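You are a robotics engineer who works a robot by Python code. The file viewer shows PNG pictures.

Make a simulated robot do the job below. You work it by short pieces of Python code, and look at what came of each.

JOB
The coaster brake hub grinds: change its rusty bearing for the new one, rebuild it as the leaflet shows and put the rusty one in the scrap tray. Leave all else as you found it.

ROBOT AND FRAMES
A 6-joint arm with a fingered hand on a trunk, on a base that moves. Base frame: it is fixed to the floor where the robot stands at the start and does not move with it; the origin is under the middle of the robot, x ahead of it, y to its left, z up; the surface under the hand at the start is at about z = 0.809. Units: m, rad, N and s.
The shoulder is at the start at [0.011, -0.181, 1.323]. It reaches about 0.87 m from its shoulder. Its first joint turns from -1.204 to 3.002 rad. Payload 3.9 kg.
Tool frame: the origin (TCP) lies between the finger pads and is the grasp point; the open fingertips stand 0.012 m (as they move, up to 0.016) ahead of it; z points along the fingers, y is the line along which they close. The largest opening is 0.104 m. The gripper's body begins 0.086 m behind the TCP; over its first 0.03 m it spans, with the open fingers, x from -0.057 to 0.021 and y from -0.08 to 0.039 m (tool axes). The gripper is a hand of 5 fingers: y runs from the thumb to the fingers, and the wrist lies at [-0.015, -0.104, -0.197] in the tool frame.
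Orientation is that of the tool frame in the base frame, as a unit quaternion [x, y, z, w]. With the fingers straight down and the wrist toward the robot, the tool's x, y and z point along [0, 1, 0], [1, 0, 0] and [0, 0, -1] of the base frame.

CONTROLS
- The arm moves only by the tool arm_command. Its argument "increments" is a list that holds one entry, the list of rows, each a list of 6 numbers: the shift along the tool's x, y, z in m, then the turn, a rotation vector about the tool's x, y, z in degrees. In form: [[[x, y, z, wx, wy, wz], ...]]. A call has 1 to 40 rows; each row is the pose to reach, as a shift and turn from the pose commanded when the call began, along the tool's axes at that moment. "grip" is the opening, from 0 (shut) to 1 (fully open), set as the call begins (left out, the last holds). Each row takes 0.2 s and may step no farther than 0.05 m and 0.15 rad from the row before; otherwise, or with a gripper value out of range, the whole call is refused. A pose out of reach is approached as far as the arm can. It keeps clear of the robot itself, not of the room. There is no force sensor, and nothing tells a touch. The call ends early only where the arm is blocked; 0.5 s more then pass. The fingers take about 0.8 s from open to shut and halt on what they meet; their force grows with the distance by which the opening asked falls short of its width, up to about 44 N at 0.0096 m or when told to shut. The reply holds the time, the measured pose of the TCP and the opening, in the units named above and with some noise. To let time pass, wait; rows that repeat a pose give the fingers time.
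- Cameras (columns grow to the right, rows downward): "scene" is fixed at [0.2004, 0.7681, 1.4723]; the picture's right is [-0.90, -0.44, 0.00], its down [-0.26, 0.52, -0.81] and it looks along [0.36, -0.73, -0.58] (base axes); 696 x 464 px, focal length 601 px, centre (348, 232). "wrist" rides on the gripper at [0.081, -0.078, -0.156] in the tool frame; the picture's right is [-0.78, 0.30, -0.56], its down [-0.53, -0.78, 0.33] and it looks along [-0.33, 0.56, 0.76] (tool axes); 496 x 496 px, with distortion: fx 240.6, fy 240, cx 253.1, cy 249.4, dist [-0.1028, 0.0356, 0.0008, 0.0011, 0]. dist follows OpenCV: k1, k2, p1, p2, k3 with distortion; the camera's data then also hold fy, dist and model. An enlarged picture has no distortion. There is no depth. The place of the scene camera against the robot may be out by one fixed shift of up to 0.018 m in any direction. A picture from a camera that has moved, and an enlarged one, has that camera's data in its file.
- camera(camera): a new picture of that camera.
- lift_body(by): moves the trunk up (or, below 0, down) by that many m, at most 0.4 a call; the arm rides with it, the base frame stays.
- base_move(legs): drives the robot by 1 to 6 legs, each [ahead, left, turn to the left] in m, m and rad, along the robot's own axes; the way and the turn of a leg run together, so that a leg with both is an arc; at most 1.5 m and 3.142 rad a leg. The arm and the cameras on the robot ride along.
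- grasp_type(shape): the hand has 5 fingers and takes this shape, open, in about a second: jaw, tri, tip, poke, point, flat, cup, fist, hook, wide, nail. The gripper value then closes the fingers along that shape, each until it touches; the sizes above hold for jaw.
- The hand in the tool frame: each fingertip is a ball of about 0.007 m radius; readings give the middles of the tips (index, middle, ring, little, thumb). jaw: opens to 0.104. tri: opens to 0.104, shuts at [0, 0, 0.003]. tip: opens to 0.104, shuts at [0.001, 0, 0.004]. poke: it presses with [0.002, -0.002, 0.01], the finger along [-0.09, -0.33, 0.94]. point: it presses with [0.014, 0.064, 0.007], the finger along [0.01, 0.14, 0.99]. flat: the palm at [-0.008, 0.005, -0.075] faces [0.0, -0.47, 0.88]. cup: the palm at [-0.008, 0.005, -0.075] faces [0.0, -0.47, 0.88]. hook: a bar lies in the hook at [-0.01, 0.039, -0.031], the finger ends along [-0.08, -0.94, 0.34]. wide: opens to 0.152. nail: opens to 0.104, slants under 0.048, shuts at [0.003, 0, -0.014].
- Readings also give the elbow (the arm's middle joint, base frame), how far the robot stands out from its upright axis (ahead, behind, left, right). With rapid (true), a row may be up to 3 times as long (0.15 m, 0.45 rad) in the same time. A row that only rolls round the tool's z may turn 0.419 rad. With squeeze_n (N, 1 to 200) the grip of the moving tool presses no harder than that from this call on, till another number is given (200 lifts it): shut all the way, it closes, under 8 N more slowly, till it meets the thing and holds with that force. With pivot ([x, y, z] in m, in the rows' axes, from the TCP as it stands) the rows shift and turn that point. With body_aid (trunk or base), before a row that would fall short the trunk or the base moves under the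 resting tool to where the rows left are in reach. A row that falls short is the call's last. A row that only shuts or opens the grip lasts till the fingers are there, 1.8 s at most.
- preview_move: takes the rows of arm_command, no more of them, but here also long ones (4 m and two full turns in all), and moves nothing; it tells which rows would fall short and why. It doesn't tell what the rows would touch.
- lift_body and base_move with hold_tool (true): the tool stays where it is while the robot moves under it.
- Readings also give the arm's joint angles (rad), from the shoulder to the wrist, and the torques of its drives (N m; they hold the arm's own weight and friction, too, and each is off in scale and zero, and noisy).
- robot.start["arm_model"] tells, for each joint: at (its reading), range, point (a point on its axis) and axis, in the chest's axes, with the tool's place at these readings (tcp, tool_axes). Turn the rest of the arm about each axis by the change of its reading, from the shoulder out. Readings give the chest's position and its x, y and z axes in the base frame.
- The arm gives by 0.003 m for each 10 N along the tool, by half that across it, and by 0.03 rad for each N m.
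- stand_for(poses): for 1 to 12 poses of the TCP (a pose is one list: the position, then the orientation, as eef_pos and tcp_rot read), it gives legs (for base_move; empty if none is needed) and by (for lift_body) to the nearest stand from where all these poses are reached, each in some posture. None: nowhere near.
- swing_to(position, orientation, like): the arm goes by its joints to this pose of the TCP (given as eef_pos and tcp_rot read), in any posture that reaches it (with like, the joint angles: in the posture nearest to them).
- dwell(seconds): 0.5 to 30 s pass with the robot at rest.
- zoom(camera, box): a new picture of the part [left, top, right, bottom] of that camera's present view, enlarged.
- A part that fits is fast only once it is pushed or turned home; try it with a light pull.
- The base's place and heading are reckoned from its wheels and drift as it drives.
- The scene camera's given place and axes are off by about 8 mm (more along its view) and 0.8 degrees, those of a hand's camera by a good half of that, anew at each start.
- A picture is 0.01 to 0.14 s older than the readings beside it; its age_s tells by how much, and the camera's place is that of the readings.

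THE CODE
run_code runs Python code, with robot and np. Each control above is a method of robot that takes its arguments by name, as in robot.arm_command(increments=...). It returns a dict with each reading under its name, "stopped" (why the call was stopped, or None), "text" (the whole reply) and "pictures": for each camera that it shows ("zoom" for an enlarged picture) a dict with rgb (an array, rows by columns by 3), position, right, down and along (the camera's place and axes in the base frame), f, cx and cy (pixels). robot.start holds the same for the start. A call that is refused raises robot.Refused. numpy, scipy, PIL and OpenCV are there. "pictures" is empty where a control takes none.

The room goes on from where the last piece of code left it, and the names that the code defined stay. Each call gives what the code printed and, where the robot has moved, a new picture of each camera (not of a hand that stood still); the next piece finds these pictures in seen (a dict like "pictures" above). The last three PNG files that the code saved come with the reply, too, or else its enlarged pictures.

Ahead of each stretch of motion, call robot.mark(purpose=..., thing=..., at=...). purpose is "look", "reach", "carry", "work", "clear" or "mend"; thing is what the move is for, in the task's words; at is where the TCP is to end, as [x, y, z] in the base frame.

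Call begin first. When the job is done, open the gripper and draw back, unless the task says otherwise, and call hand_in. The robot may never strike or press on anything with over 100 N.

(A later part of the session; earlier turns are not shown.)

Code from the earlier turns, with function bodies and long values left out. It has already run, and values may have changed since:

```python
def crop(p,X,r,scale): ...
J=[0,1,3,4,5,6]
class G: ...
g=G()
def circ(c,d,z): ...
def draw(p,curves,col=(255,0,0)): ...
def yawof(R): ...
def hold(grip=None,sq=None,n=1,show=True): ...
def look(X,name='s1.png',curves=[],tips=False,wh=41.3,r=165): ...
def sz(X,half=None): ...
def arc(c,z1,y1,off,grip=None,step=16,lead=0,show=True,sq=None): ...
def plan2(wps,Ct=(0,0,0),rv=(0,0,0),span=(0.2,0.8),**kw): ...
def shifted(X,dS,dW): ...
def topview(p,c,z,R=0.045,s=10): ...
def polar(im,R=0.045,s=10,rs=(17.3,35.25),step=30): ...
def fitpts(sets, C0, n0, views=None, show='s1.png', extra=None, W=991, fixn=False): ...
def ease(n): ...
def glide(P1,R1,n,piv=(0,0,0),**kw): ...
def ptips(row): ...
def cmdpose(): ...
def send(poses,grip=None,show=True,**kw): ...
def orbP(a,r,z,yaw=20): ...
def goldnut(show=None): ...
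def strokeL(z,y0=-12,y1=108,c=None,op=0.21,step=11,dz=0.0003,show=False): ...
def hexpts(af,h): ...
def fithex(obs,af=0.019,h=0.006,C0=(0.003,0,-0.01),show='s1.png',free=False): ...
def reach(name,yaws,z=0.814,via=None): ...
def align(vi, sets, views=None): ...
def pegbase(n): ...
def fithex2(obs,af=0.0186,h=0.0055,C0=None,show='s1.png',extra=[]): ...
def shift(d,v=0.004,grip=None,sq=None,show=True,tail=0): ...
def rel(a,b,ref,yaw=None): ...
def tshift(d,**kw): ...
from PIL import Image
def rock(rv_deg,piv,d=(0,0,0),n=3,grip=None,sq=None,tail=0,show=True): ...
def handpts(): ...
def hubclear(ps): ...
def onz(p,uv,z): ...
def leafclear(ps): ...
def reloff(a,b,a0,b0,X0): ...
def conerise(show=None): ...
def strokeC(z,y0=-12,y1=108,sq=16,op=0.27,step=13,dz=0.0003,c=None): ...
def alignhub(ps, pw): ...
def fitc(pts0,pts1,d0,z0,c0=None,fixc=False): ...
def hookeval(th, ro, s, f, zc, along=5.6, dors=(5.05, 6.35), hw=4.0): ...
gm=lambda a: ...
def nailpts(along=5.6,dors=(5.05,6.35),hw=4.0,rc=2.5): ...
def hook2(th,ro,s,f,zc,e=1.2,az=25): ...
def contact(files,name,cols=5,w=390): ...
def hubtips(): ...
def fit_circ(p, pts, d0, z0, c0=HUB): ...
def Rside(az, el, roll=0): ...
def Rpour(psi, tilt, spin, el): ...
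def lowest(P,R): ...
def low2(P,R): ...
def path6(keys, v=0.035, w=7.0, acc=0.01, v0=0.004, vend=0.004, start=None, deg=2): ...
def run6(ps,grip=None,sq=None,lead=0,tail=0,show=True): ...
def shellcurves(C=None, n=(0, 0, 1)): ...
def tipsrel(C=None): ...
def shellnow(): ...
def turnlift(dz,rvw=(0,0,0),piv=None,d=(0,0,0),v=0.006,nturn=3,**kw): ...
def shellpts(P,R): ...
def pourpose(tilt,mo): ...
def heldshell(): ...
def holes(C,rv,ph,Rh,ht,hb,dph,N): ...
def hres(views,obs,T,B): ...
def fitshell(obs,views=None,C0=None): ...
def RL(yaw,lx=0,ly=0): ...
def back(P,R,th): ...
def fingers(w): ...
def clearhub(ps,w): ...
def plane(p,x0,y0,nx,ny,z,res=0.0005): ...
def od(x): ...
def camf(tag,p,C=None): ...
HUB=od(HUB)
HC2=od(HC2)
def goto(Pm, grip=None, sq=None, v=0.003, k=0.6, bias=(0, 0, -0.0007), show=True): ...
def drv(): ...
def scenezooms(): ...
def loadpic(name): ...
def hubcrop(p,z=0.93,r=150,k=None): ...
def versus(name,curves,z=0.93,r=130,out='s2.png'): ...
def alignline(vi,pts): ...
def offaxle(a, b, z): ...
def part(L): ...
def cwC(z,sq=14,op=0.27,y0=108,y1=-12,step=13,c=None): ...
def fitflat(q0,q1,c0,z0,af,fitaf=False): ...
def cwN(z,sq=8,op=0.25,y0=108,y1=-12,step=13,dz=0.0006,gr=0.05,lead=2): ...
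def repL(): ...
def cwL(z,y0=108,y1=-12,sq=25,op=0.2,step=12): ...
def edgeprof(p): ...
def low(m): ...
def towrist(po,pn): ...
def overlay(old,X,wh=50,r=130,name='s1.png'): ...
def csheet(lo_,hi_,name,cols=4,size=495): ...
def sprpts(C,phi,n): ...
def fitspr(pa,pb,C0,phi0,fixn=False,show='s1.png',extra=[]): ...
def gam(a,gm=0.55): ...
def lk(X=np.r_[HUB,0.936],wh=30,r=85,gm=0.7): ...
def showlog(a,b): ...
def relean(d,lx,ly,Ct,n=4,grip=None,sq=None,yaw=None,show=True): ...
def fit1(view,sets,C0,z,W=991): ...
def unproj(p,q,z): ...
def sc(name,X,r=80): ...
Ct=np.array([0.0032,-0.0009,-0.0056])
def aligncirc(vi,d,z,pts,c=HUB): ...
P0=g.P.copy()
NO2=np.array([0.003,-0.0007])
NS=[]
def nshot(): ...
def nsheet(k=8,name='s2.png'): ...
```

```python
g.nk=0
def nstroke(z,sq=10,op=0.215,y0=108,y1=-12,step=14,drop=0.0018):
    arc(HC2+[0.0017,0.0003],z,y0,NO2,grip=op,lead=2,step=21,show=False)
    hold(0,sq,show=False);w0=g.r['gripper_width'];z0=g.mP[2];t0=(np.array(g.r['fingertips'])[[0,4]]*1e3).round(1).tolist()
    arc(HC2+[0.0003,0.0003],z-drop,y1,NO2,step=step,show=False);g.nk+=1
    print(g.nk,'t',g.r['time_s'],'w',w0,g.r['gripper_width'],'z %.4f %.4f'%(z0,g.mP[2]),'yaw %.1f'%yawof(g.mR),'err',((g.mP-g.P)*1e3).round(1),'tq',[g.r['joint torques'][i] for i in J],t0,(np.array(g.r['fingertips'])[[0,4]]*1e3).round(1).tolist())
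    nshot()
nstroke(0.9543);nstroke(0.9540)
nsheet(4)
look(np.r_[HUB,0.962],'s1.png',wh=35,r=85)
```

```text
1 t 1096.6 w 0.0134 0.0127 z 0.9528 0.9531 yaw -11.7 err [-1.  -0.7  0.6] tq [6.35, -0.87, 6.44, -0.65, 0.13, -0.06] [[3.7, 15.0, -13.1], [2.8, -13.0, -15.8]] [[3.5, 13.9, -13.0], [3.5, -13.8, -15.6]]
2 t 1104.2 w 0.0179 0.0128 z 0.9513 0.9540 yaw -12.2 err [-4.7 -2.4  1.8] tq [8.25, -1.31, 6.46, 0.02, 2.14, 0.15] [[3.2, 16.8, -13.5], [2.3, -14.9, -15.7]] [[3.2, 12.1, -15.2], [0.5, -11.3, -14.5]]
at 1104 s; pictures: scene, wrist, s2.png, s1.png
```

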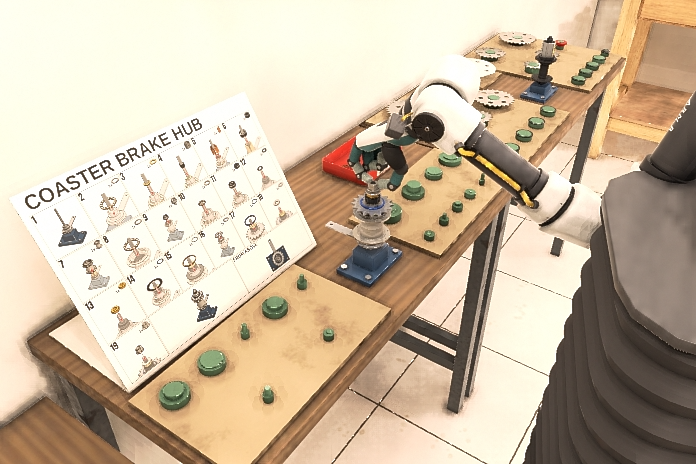

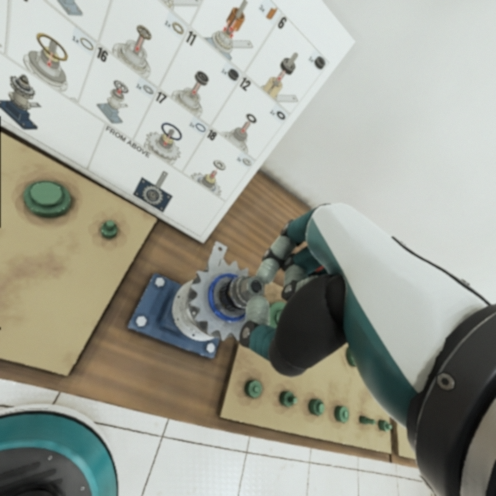

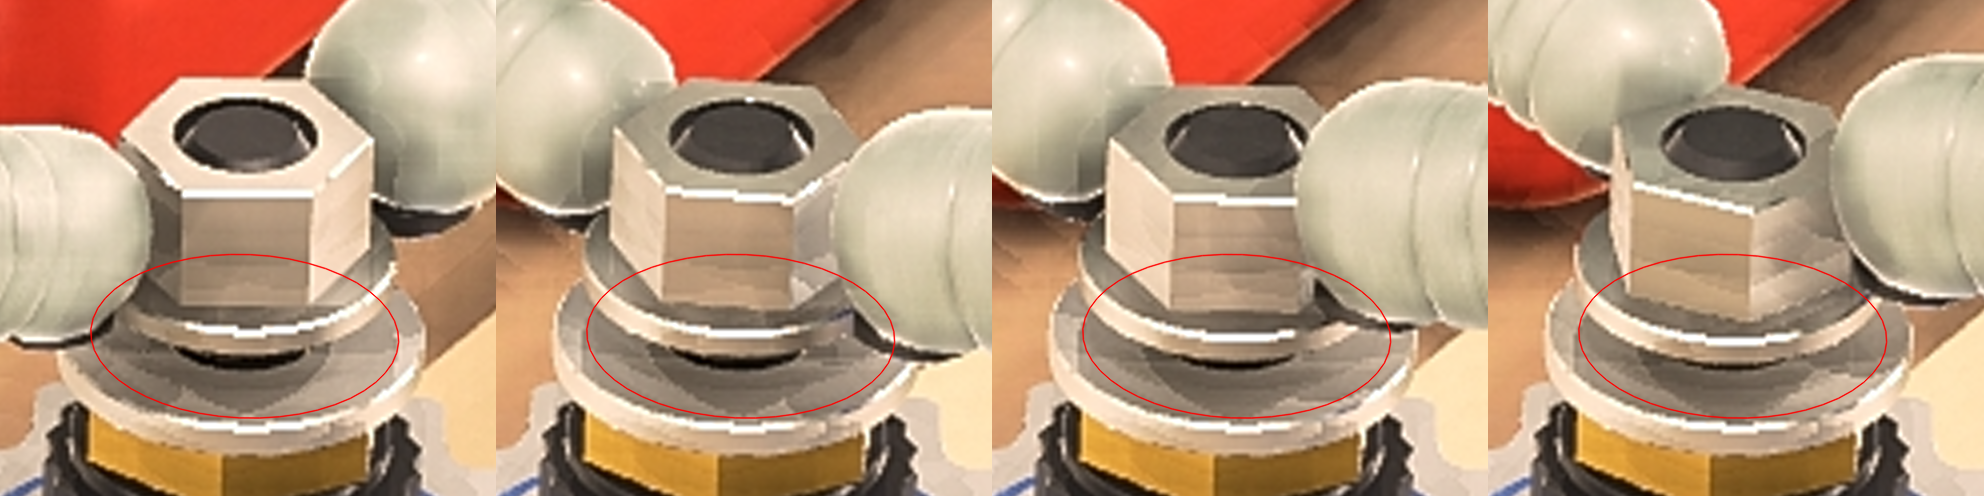

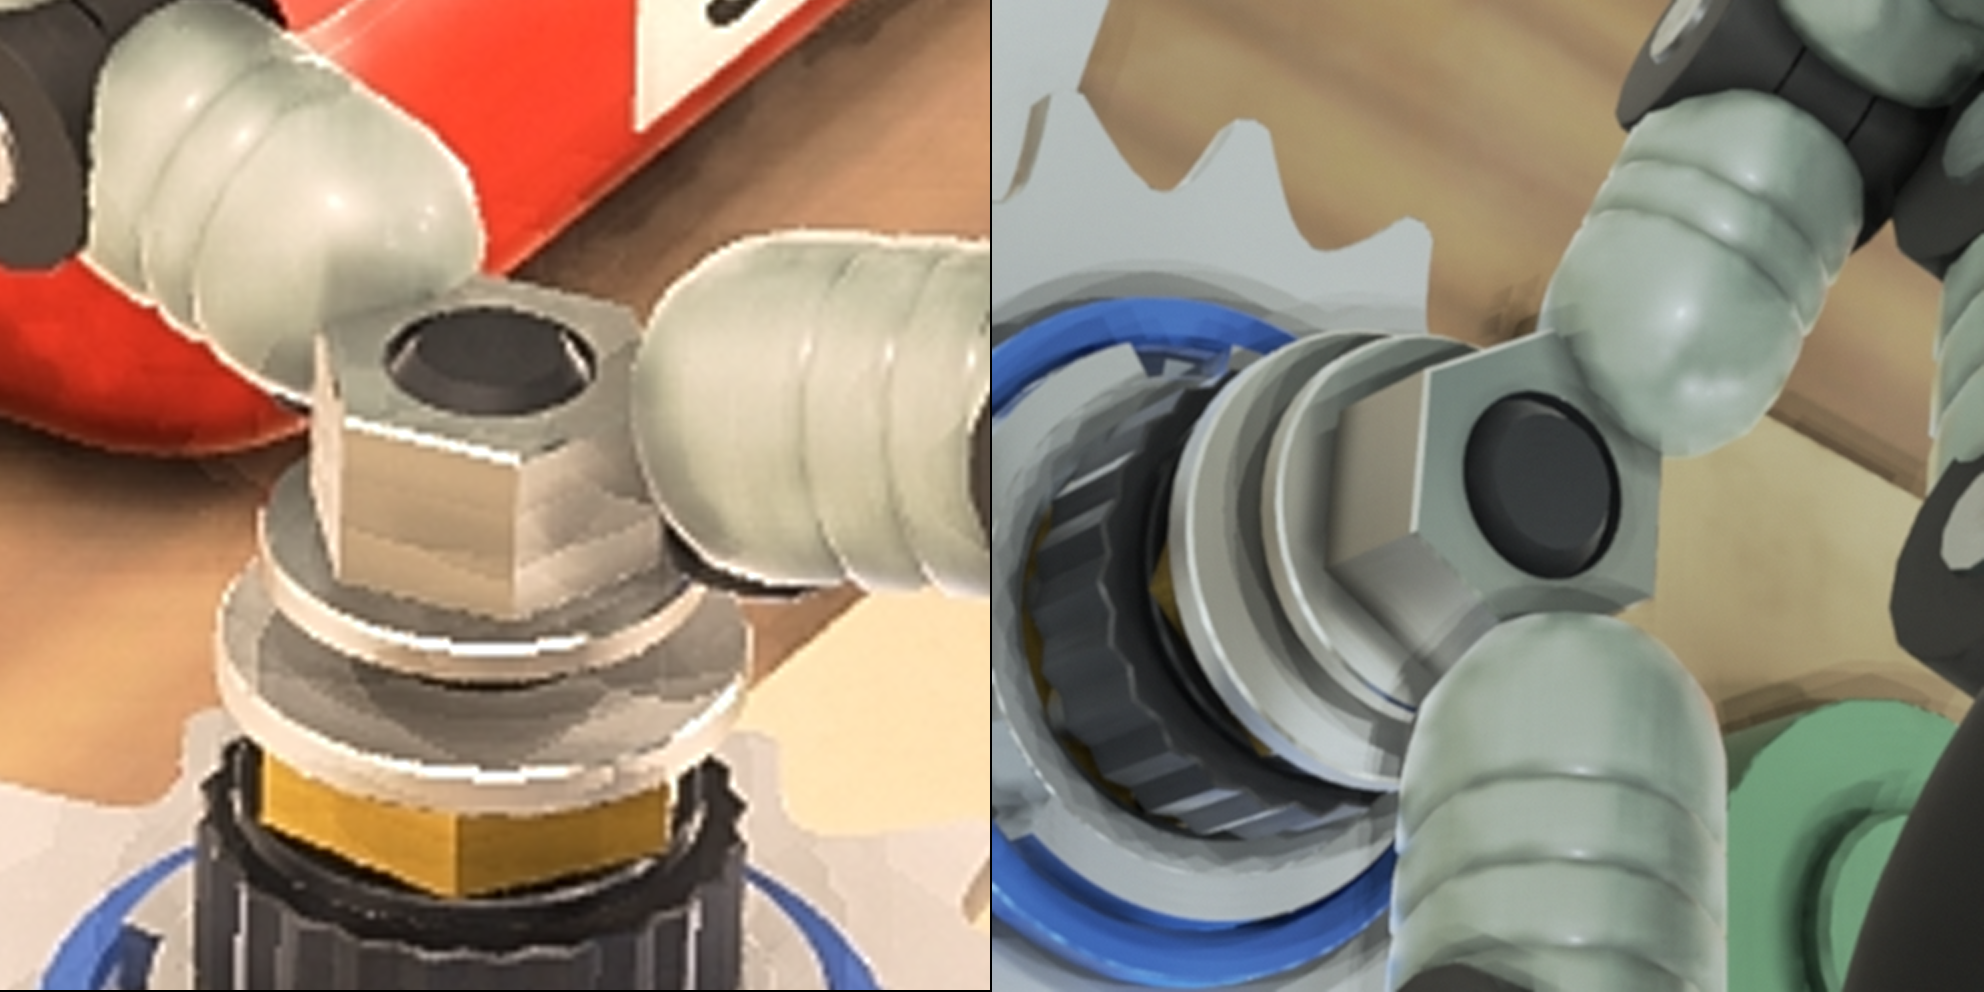

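```python
def flats(ptsS=None,ptsW=None,z=0.969):
    for vi,pts in((0,ptsS),(1,ptsW)):
        if not pts:continue
        p=g.views[vi];X=unproj(p,np.array(pts,float)-[991*vi,0],z);c=X[0];d=X[1:]-c
        print(vi,'r',(np.linalg.norm(d,axis=1)*1e3).round(1),'flats',((np.degrees(np.arctan2(d[:,1],d[:,0]))+30)%60).round(1))
flats([(490,361),(345,422),(520,458),(320,335),(630,312)],[(1543,485),(1422,375),(1413,533),(1655,597),(1555,330)])
```

```text
0 r [8.8 8.6 8.1 8. ] flats [35.  33.7 40.6 30.2]
1 r [8.7 8.6 8.5 8.5] flats [36.2 33.2 33.1 32.5]
at 1104 s; pictures: none, as the robot has not moved
```

```python
nstroke(0.9583,sq=20,y0=94,drop=0.0016,op=0.22)
nsheet(4)
look(np.r_[HUB,0.962],'s1.png',wh=35,r=85)
```

```text
3 t 1112.0 w 0.0123 0.011 z 0.9591 0.9586 yaw -11.8 err [-2.2 -1.1  1.9] tq [5.61, 1.73, 4.3, -0.87, 0.43, -0.15] [[3.6, 14.1, -14.1], [3.2, -11.6, -15.1]] [[9.0, 12.9, -14.2], [3.2, -11.6, -15.1]]
at 1112 s; pictures: scene, wrist, s2.png, s1.png
```

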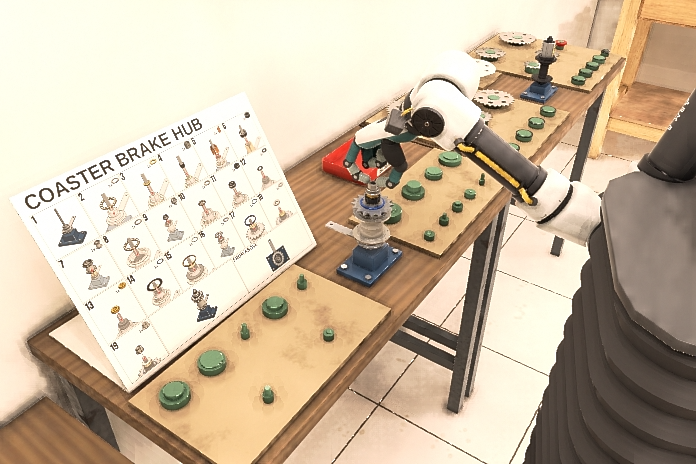

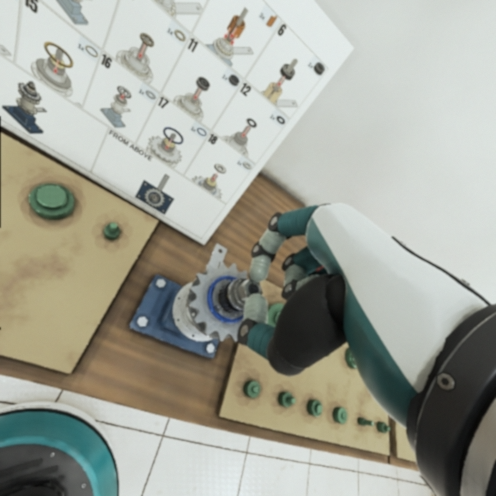

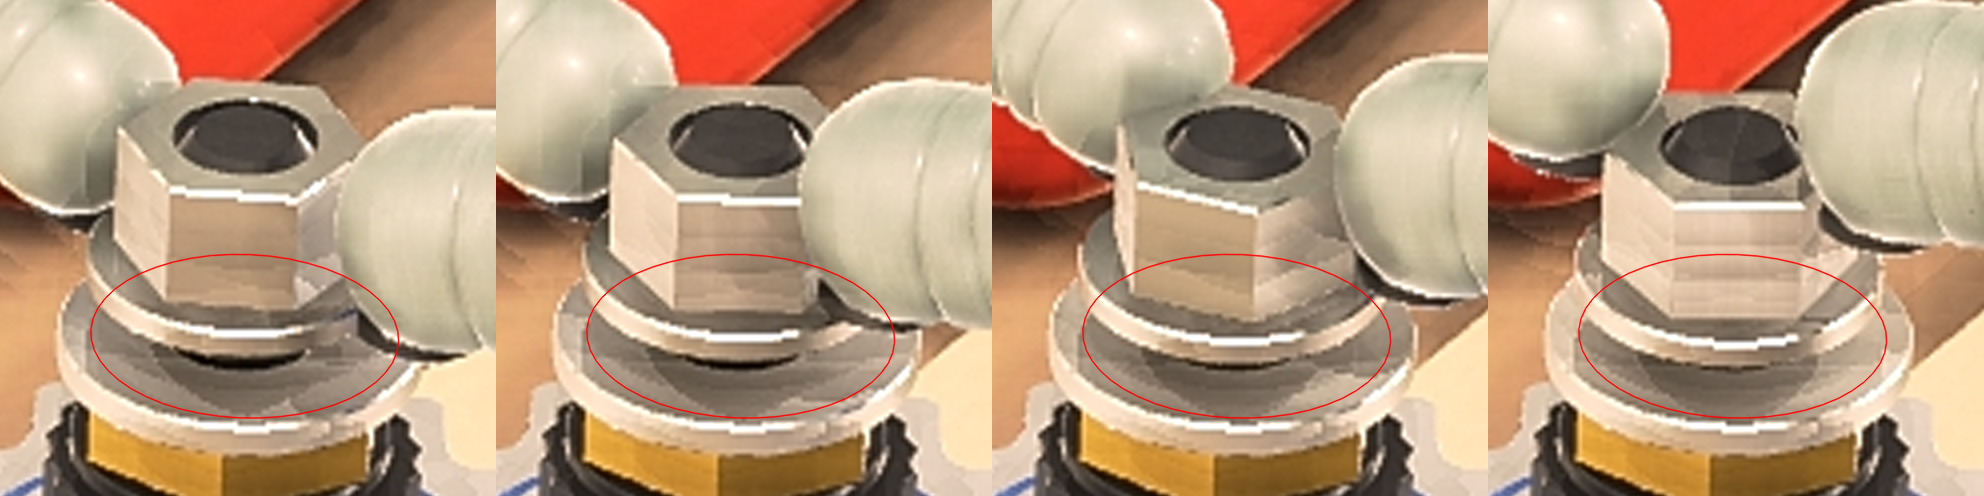

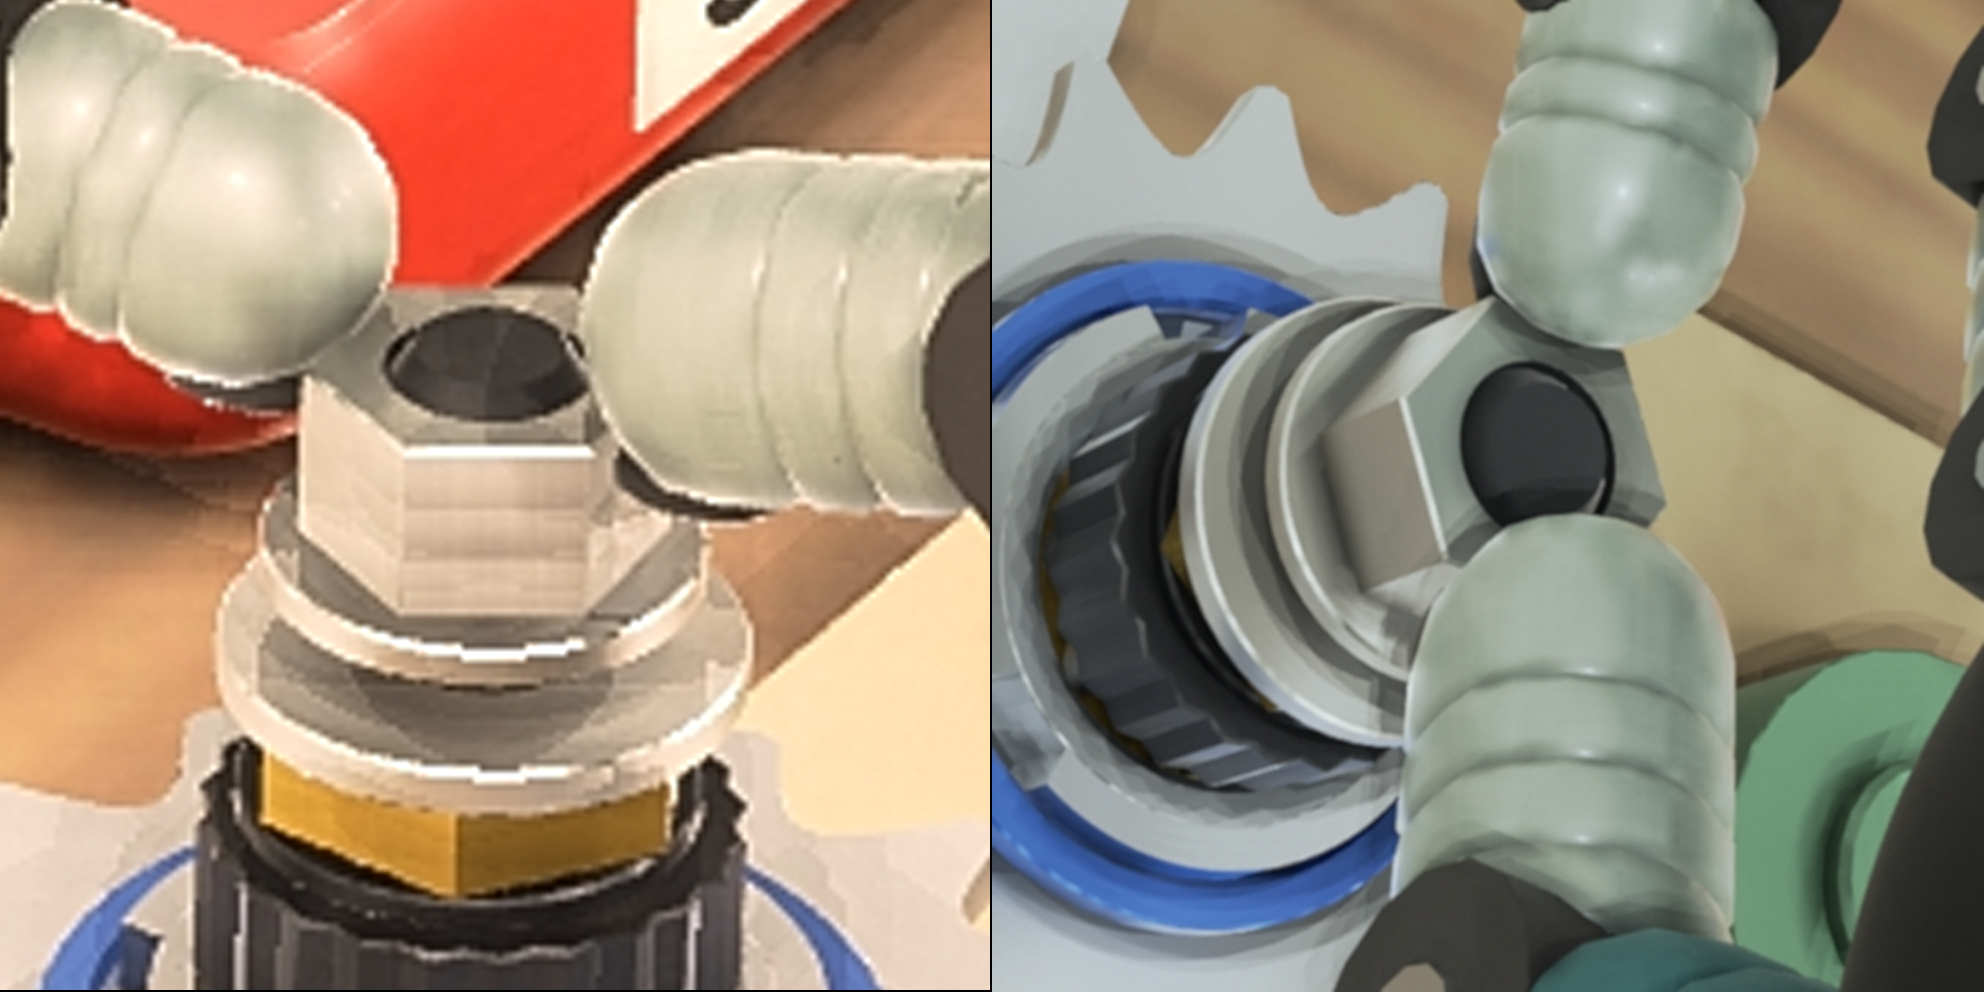

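```python
nstroke(0.9553,sq=8,drop=0.0021,op=0.22)
nsheet(4)
look(np.r_[HUB,0.962],'s1.png',wh=35,r=85)
```

```text
4 t 1118.9 w 0.0156 0.0135 z 0.9534 0.9540 yaw -12.0 err [-1.3  0.2  0.8] tq [7.13, 1.79, 6.55, -1.4, 0.8, -0.06] [[3.0, 16.8, -12.9], [1.9, -11.9, -15.2]] [[3.4, 14.3, -14.9], [2.4, -11.8, -16.5]]
at 1119 s; pictures: scene, wrist, s2.png, s1.png
```

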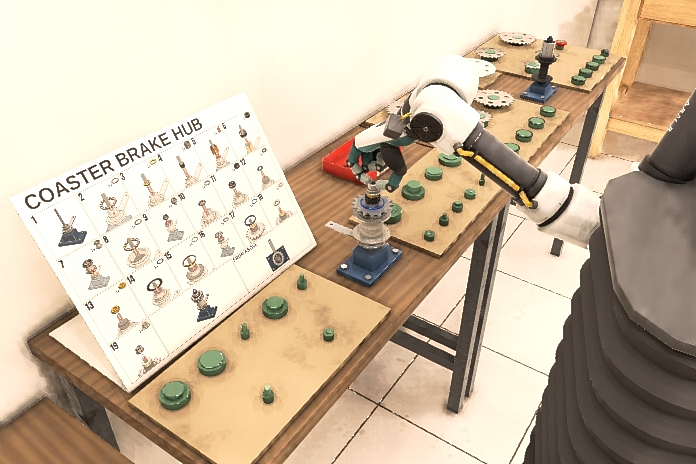

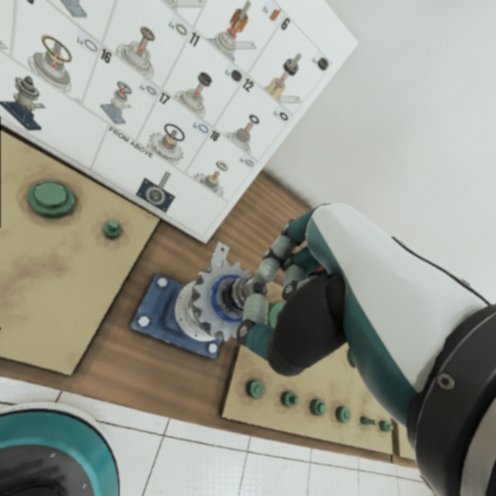

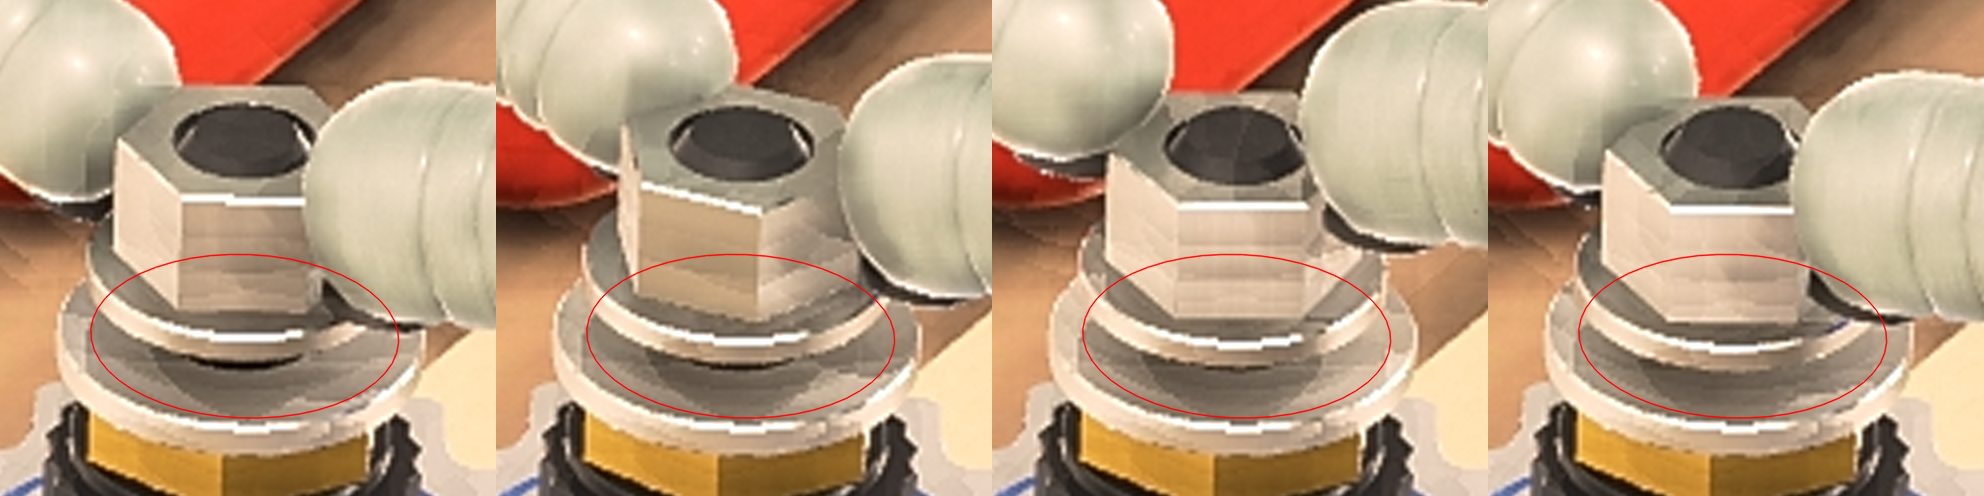

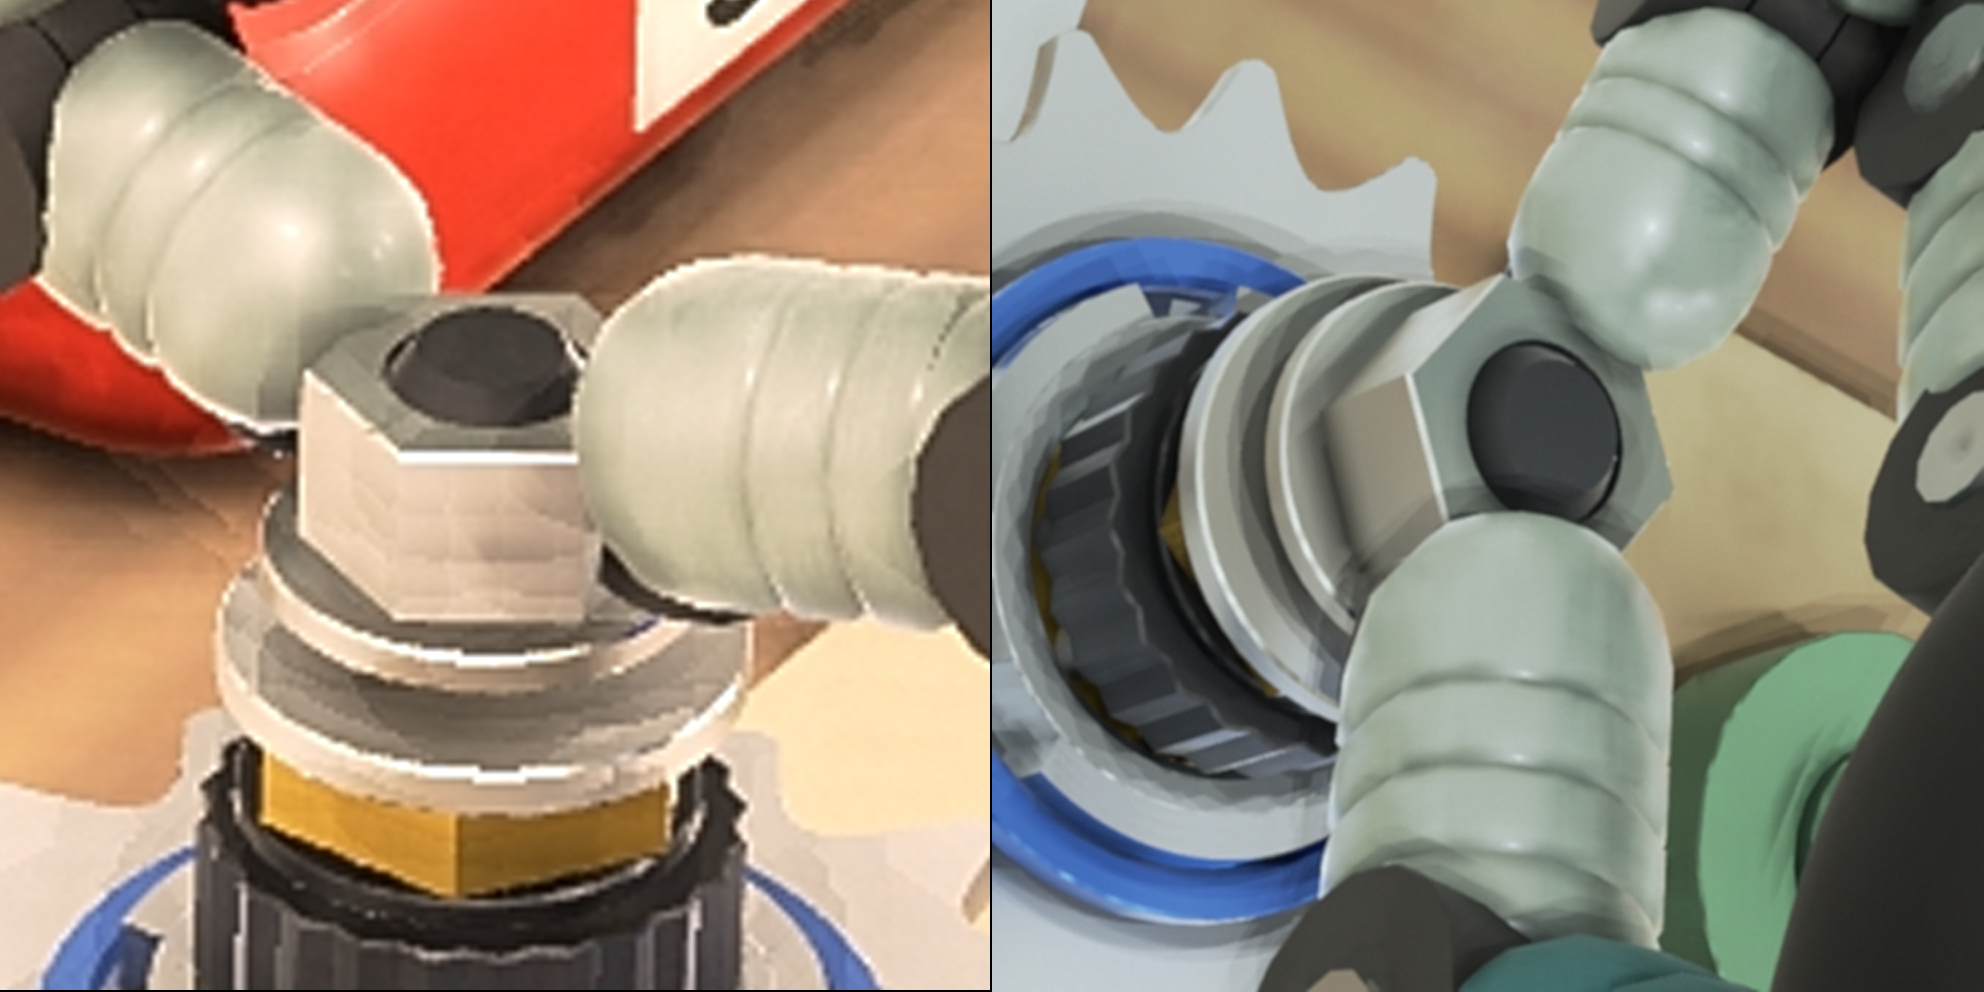

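```python
def flh(p=None):
    p=p or NS[-1];im=p['rgb'].astype(float).min(2)[315:405,225:265].mean(1);k=im.argmax();w=np.clip(im[max(k-4,0):k+5]-im[k]*0.85,0,None)
    return 315+(np.arange(max(k-4,0),k+5)[:len(w)]*w).sum()/w.sum()
print([round(flh(p),1) for p in NS])
def nstroke(z,sq=8,op=0.22,y0=108,y1=-12,step=14,drop=0.0021):
    arc(HC2+[0.0013,0.0017],z,y0,NO2,grip=op,lead=2,step=21,show=False)
    hold(0,sq,show=False);w0=g.r['gripper_width'];z0=g.mP[2];t0=(np.array(g.r['fingertips'])[[0,4]]*1e3).round(1).tolist()
    arc(HC2+[0.001,0.0003],z-drop,y1,NO2,step=step,show=False);g.nk+=1;nshot();e=(g.mP-g.P)*1e3
    print(g.nk,'t',g.r['time_s'],'fl %.1f'%flh(),'w',w0,g.r['gripper_width'],'z %.4f %.4f'%(z0,g.mP[2]),'yaw %.1f'%yawof(g.mR),'err',e.round(1),'tq',[g.r['joint torques'][i] for i in J],t0,(np.array(g.r['fingertips'])[[0,4]]*1e3).round(1).tolist())
    return w0,e
f0=flh()
for k in range(4):
    w0,e=nstroke(0.9548-0.00033*k)
    f1=flh()
    if f1-f0<2.8 or np.abs(e[:2]).max()>4:print('check');break
    f0=f1
nsheet(4)
look(np.r_[HUB,0.962],'s1.png',wh=35,r=85)
```

```text
[np.float64(332.1), np.float64(333.3), np.float64(337.3), np.float64(341.2), np.float64(344.9), np.float64(348.7)]
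5 t 1126.3 fl 353.1 w 0.0135 0.0113 z 0.9524 0.9536 yaw -12.0 err [-1.7 -1.7  0.9] tq [6.74, 0.66, 6.16, -1.28, 0.24, -0.1] [[3.3, 14.5, -12.6], [2.7, -13.5, -16.2]] [[2.7, 11.9, -14.3], [3.2, -13.4, -15.4]]
6 t 1133.7 fl 357.2 w 0.0166 0.0135 z 0.9513 0.9523 yaw -11.7 err [-2.4 -1.  -0.1] tq [6.64, 3.03, 6.61, -1.08, 1.32, -0.02] [[3.2, 16.9, -12.6], [2.0, -12.3, -15.6]] [[3.3, 14.0, -14.0], [2.9, -11.5, -15.1]]
7 t 1141.3 fl 361.1 w 0.0149 0.0124 z 0.9508 0.9516 yaw -12.0 err [-2.  -3.6 -0.4] tq [6.67, -0.64, 6.64, -0.66, 0.48, -0.08] [[3.2, 15.1, -13.2], [2.6, -16.0, -15.3]] [[2.7, 11.9, -13.5], [2.2, -13.9, -15.6]]
8 t 1148.4 fl 365.1 w 0.0142 0.0132 z 0.9506 0.9514 yaw -12.1 err [-0.1 -1.8 -0.3] tq [5.33, 0.43, 5.91, -0.93, 0.26, -0.16] [[3.4, 14.2, -14.5], [1.8, -14.5, -16.5]] [[3.4, 14.2, -14.5], [3.1, -13.6, -15.3]]
at 1148 s; pictures: scene, wrist, s2.png, s1.png
```

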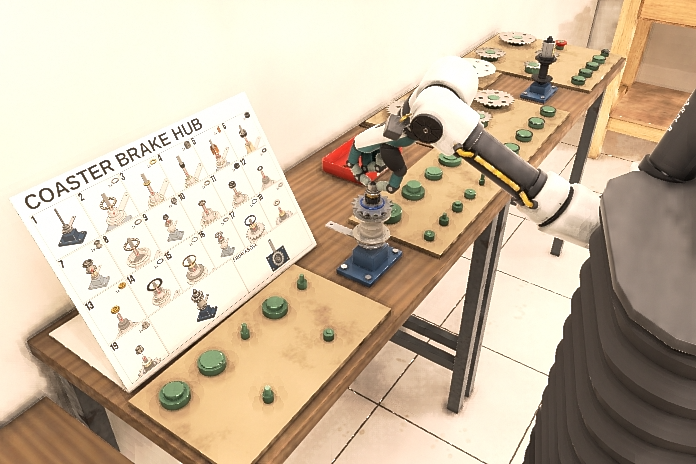

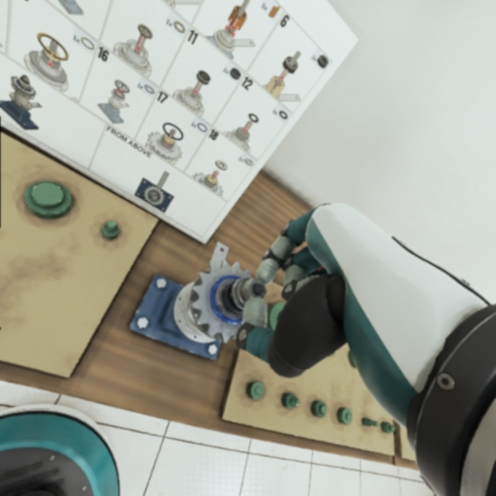

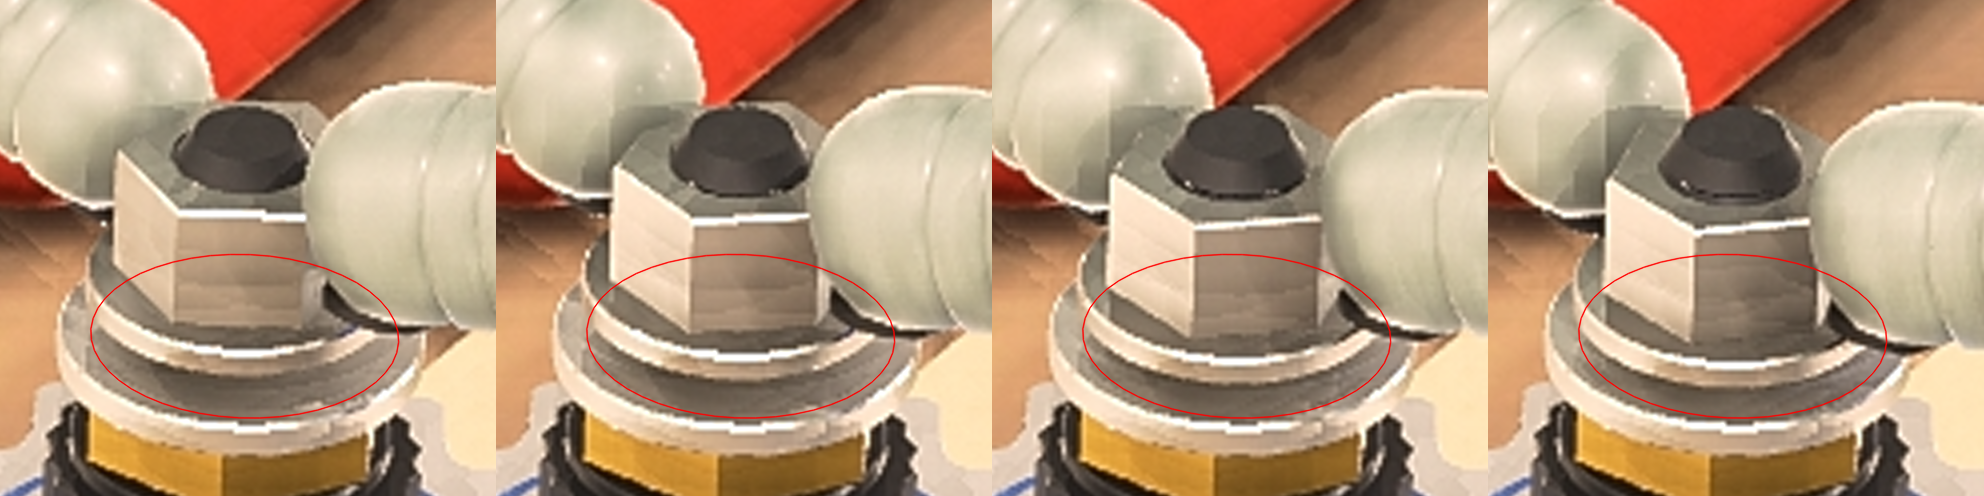

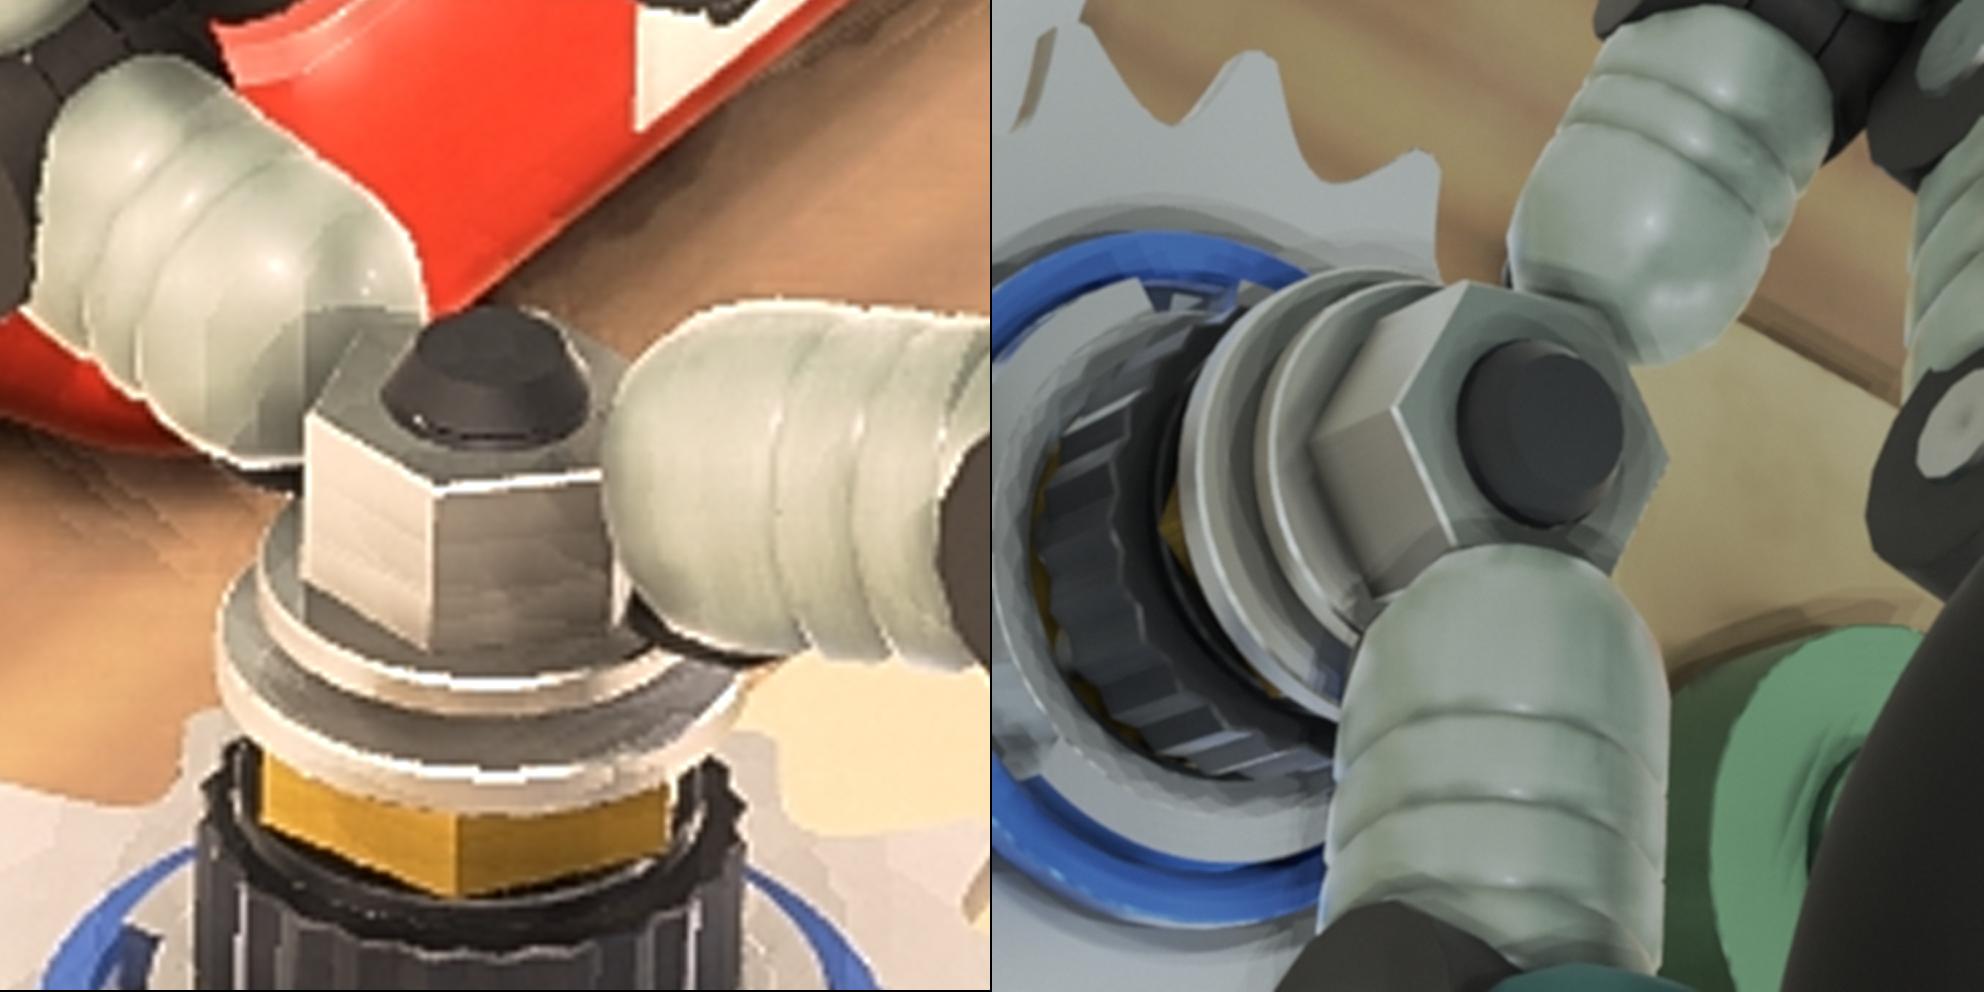

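```python
robot.mark(purpose="work",thing="flanged nut 19",at=[0.514,0.011,0.951])
z=0.9535
for i in range(3):
    f0=flh();w0,e=nstroke(z);z-=0.00033
    if flh()-f0<2.8 or np.abs(e).max()>4:print('break');break
nsheet(4)
look(np.r_[HUB,0.96],'s1.png',wh=35,r=85)
```

```text
9 t 1155.8 fl 367.8 w 0.014 0.0112 z 0.9508 0.9522 yaw -11.9 err [-1.7 -2.2  0.8] tq [6.59, 0.24, 6.44, -0.92, 0.53, -0.11] [[2.7, 14.9, -13.1], [2.7, -13.8, -16.3]] [[3.1, 11.6, -13.8], [3.0, -12.7, -16.2]]
break
at 1156 s; pictures: scene, wrist, s2.png, s1.png
```

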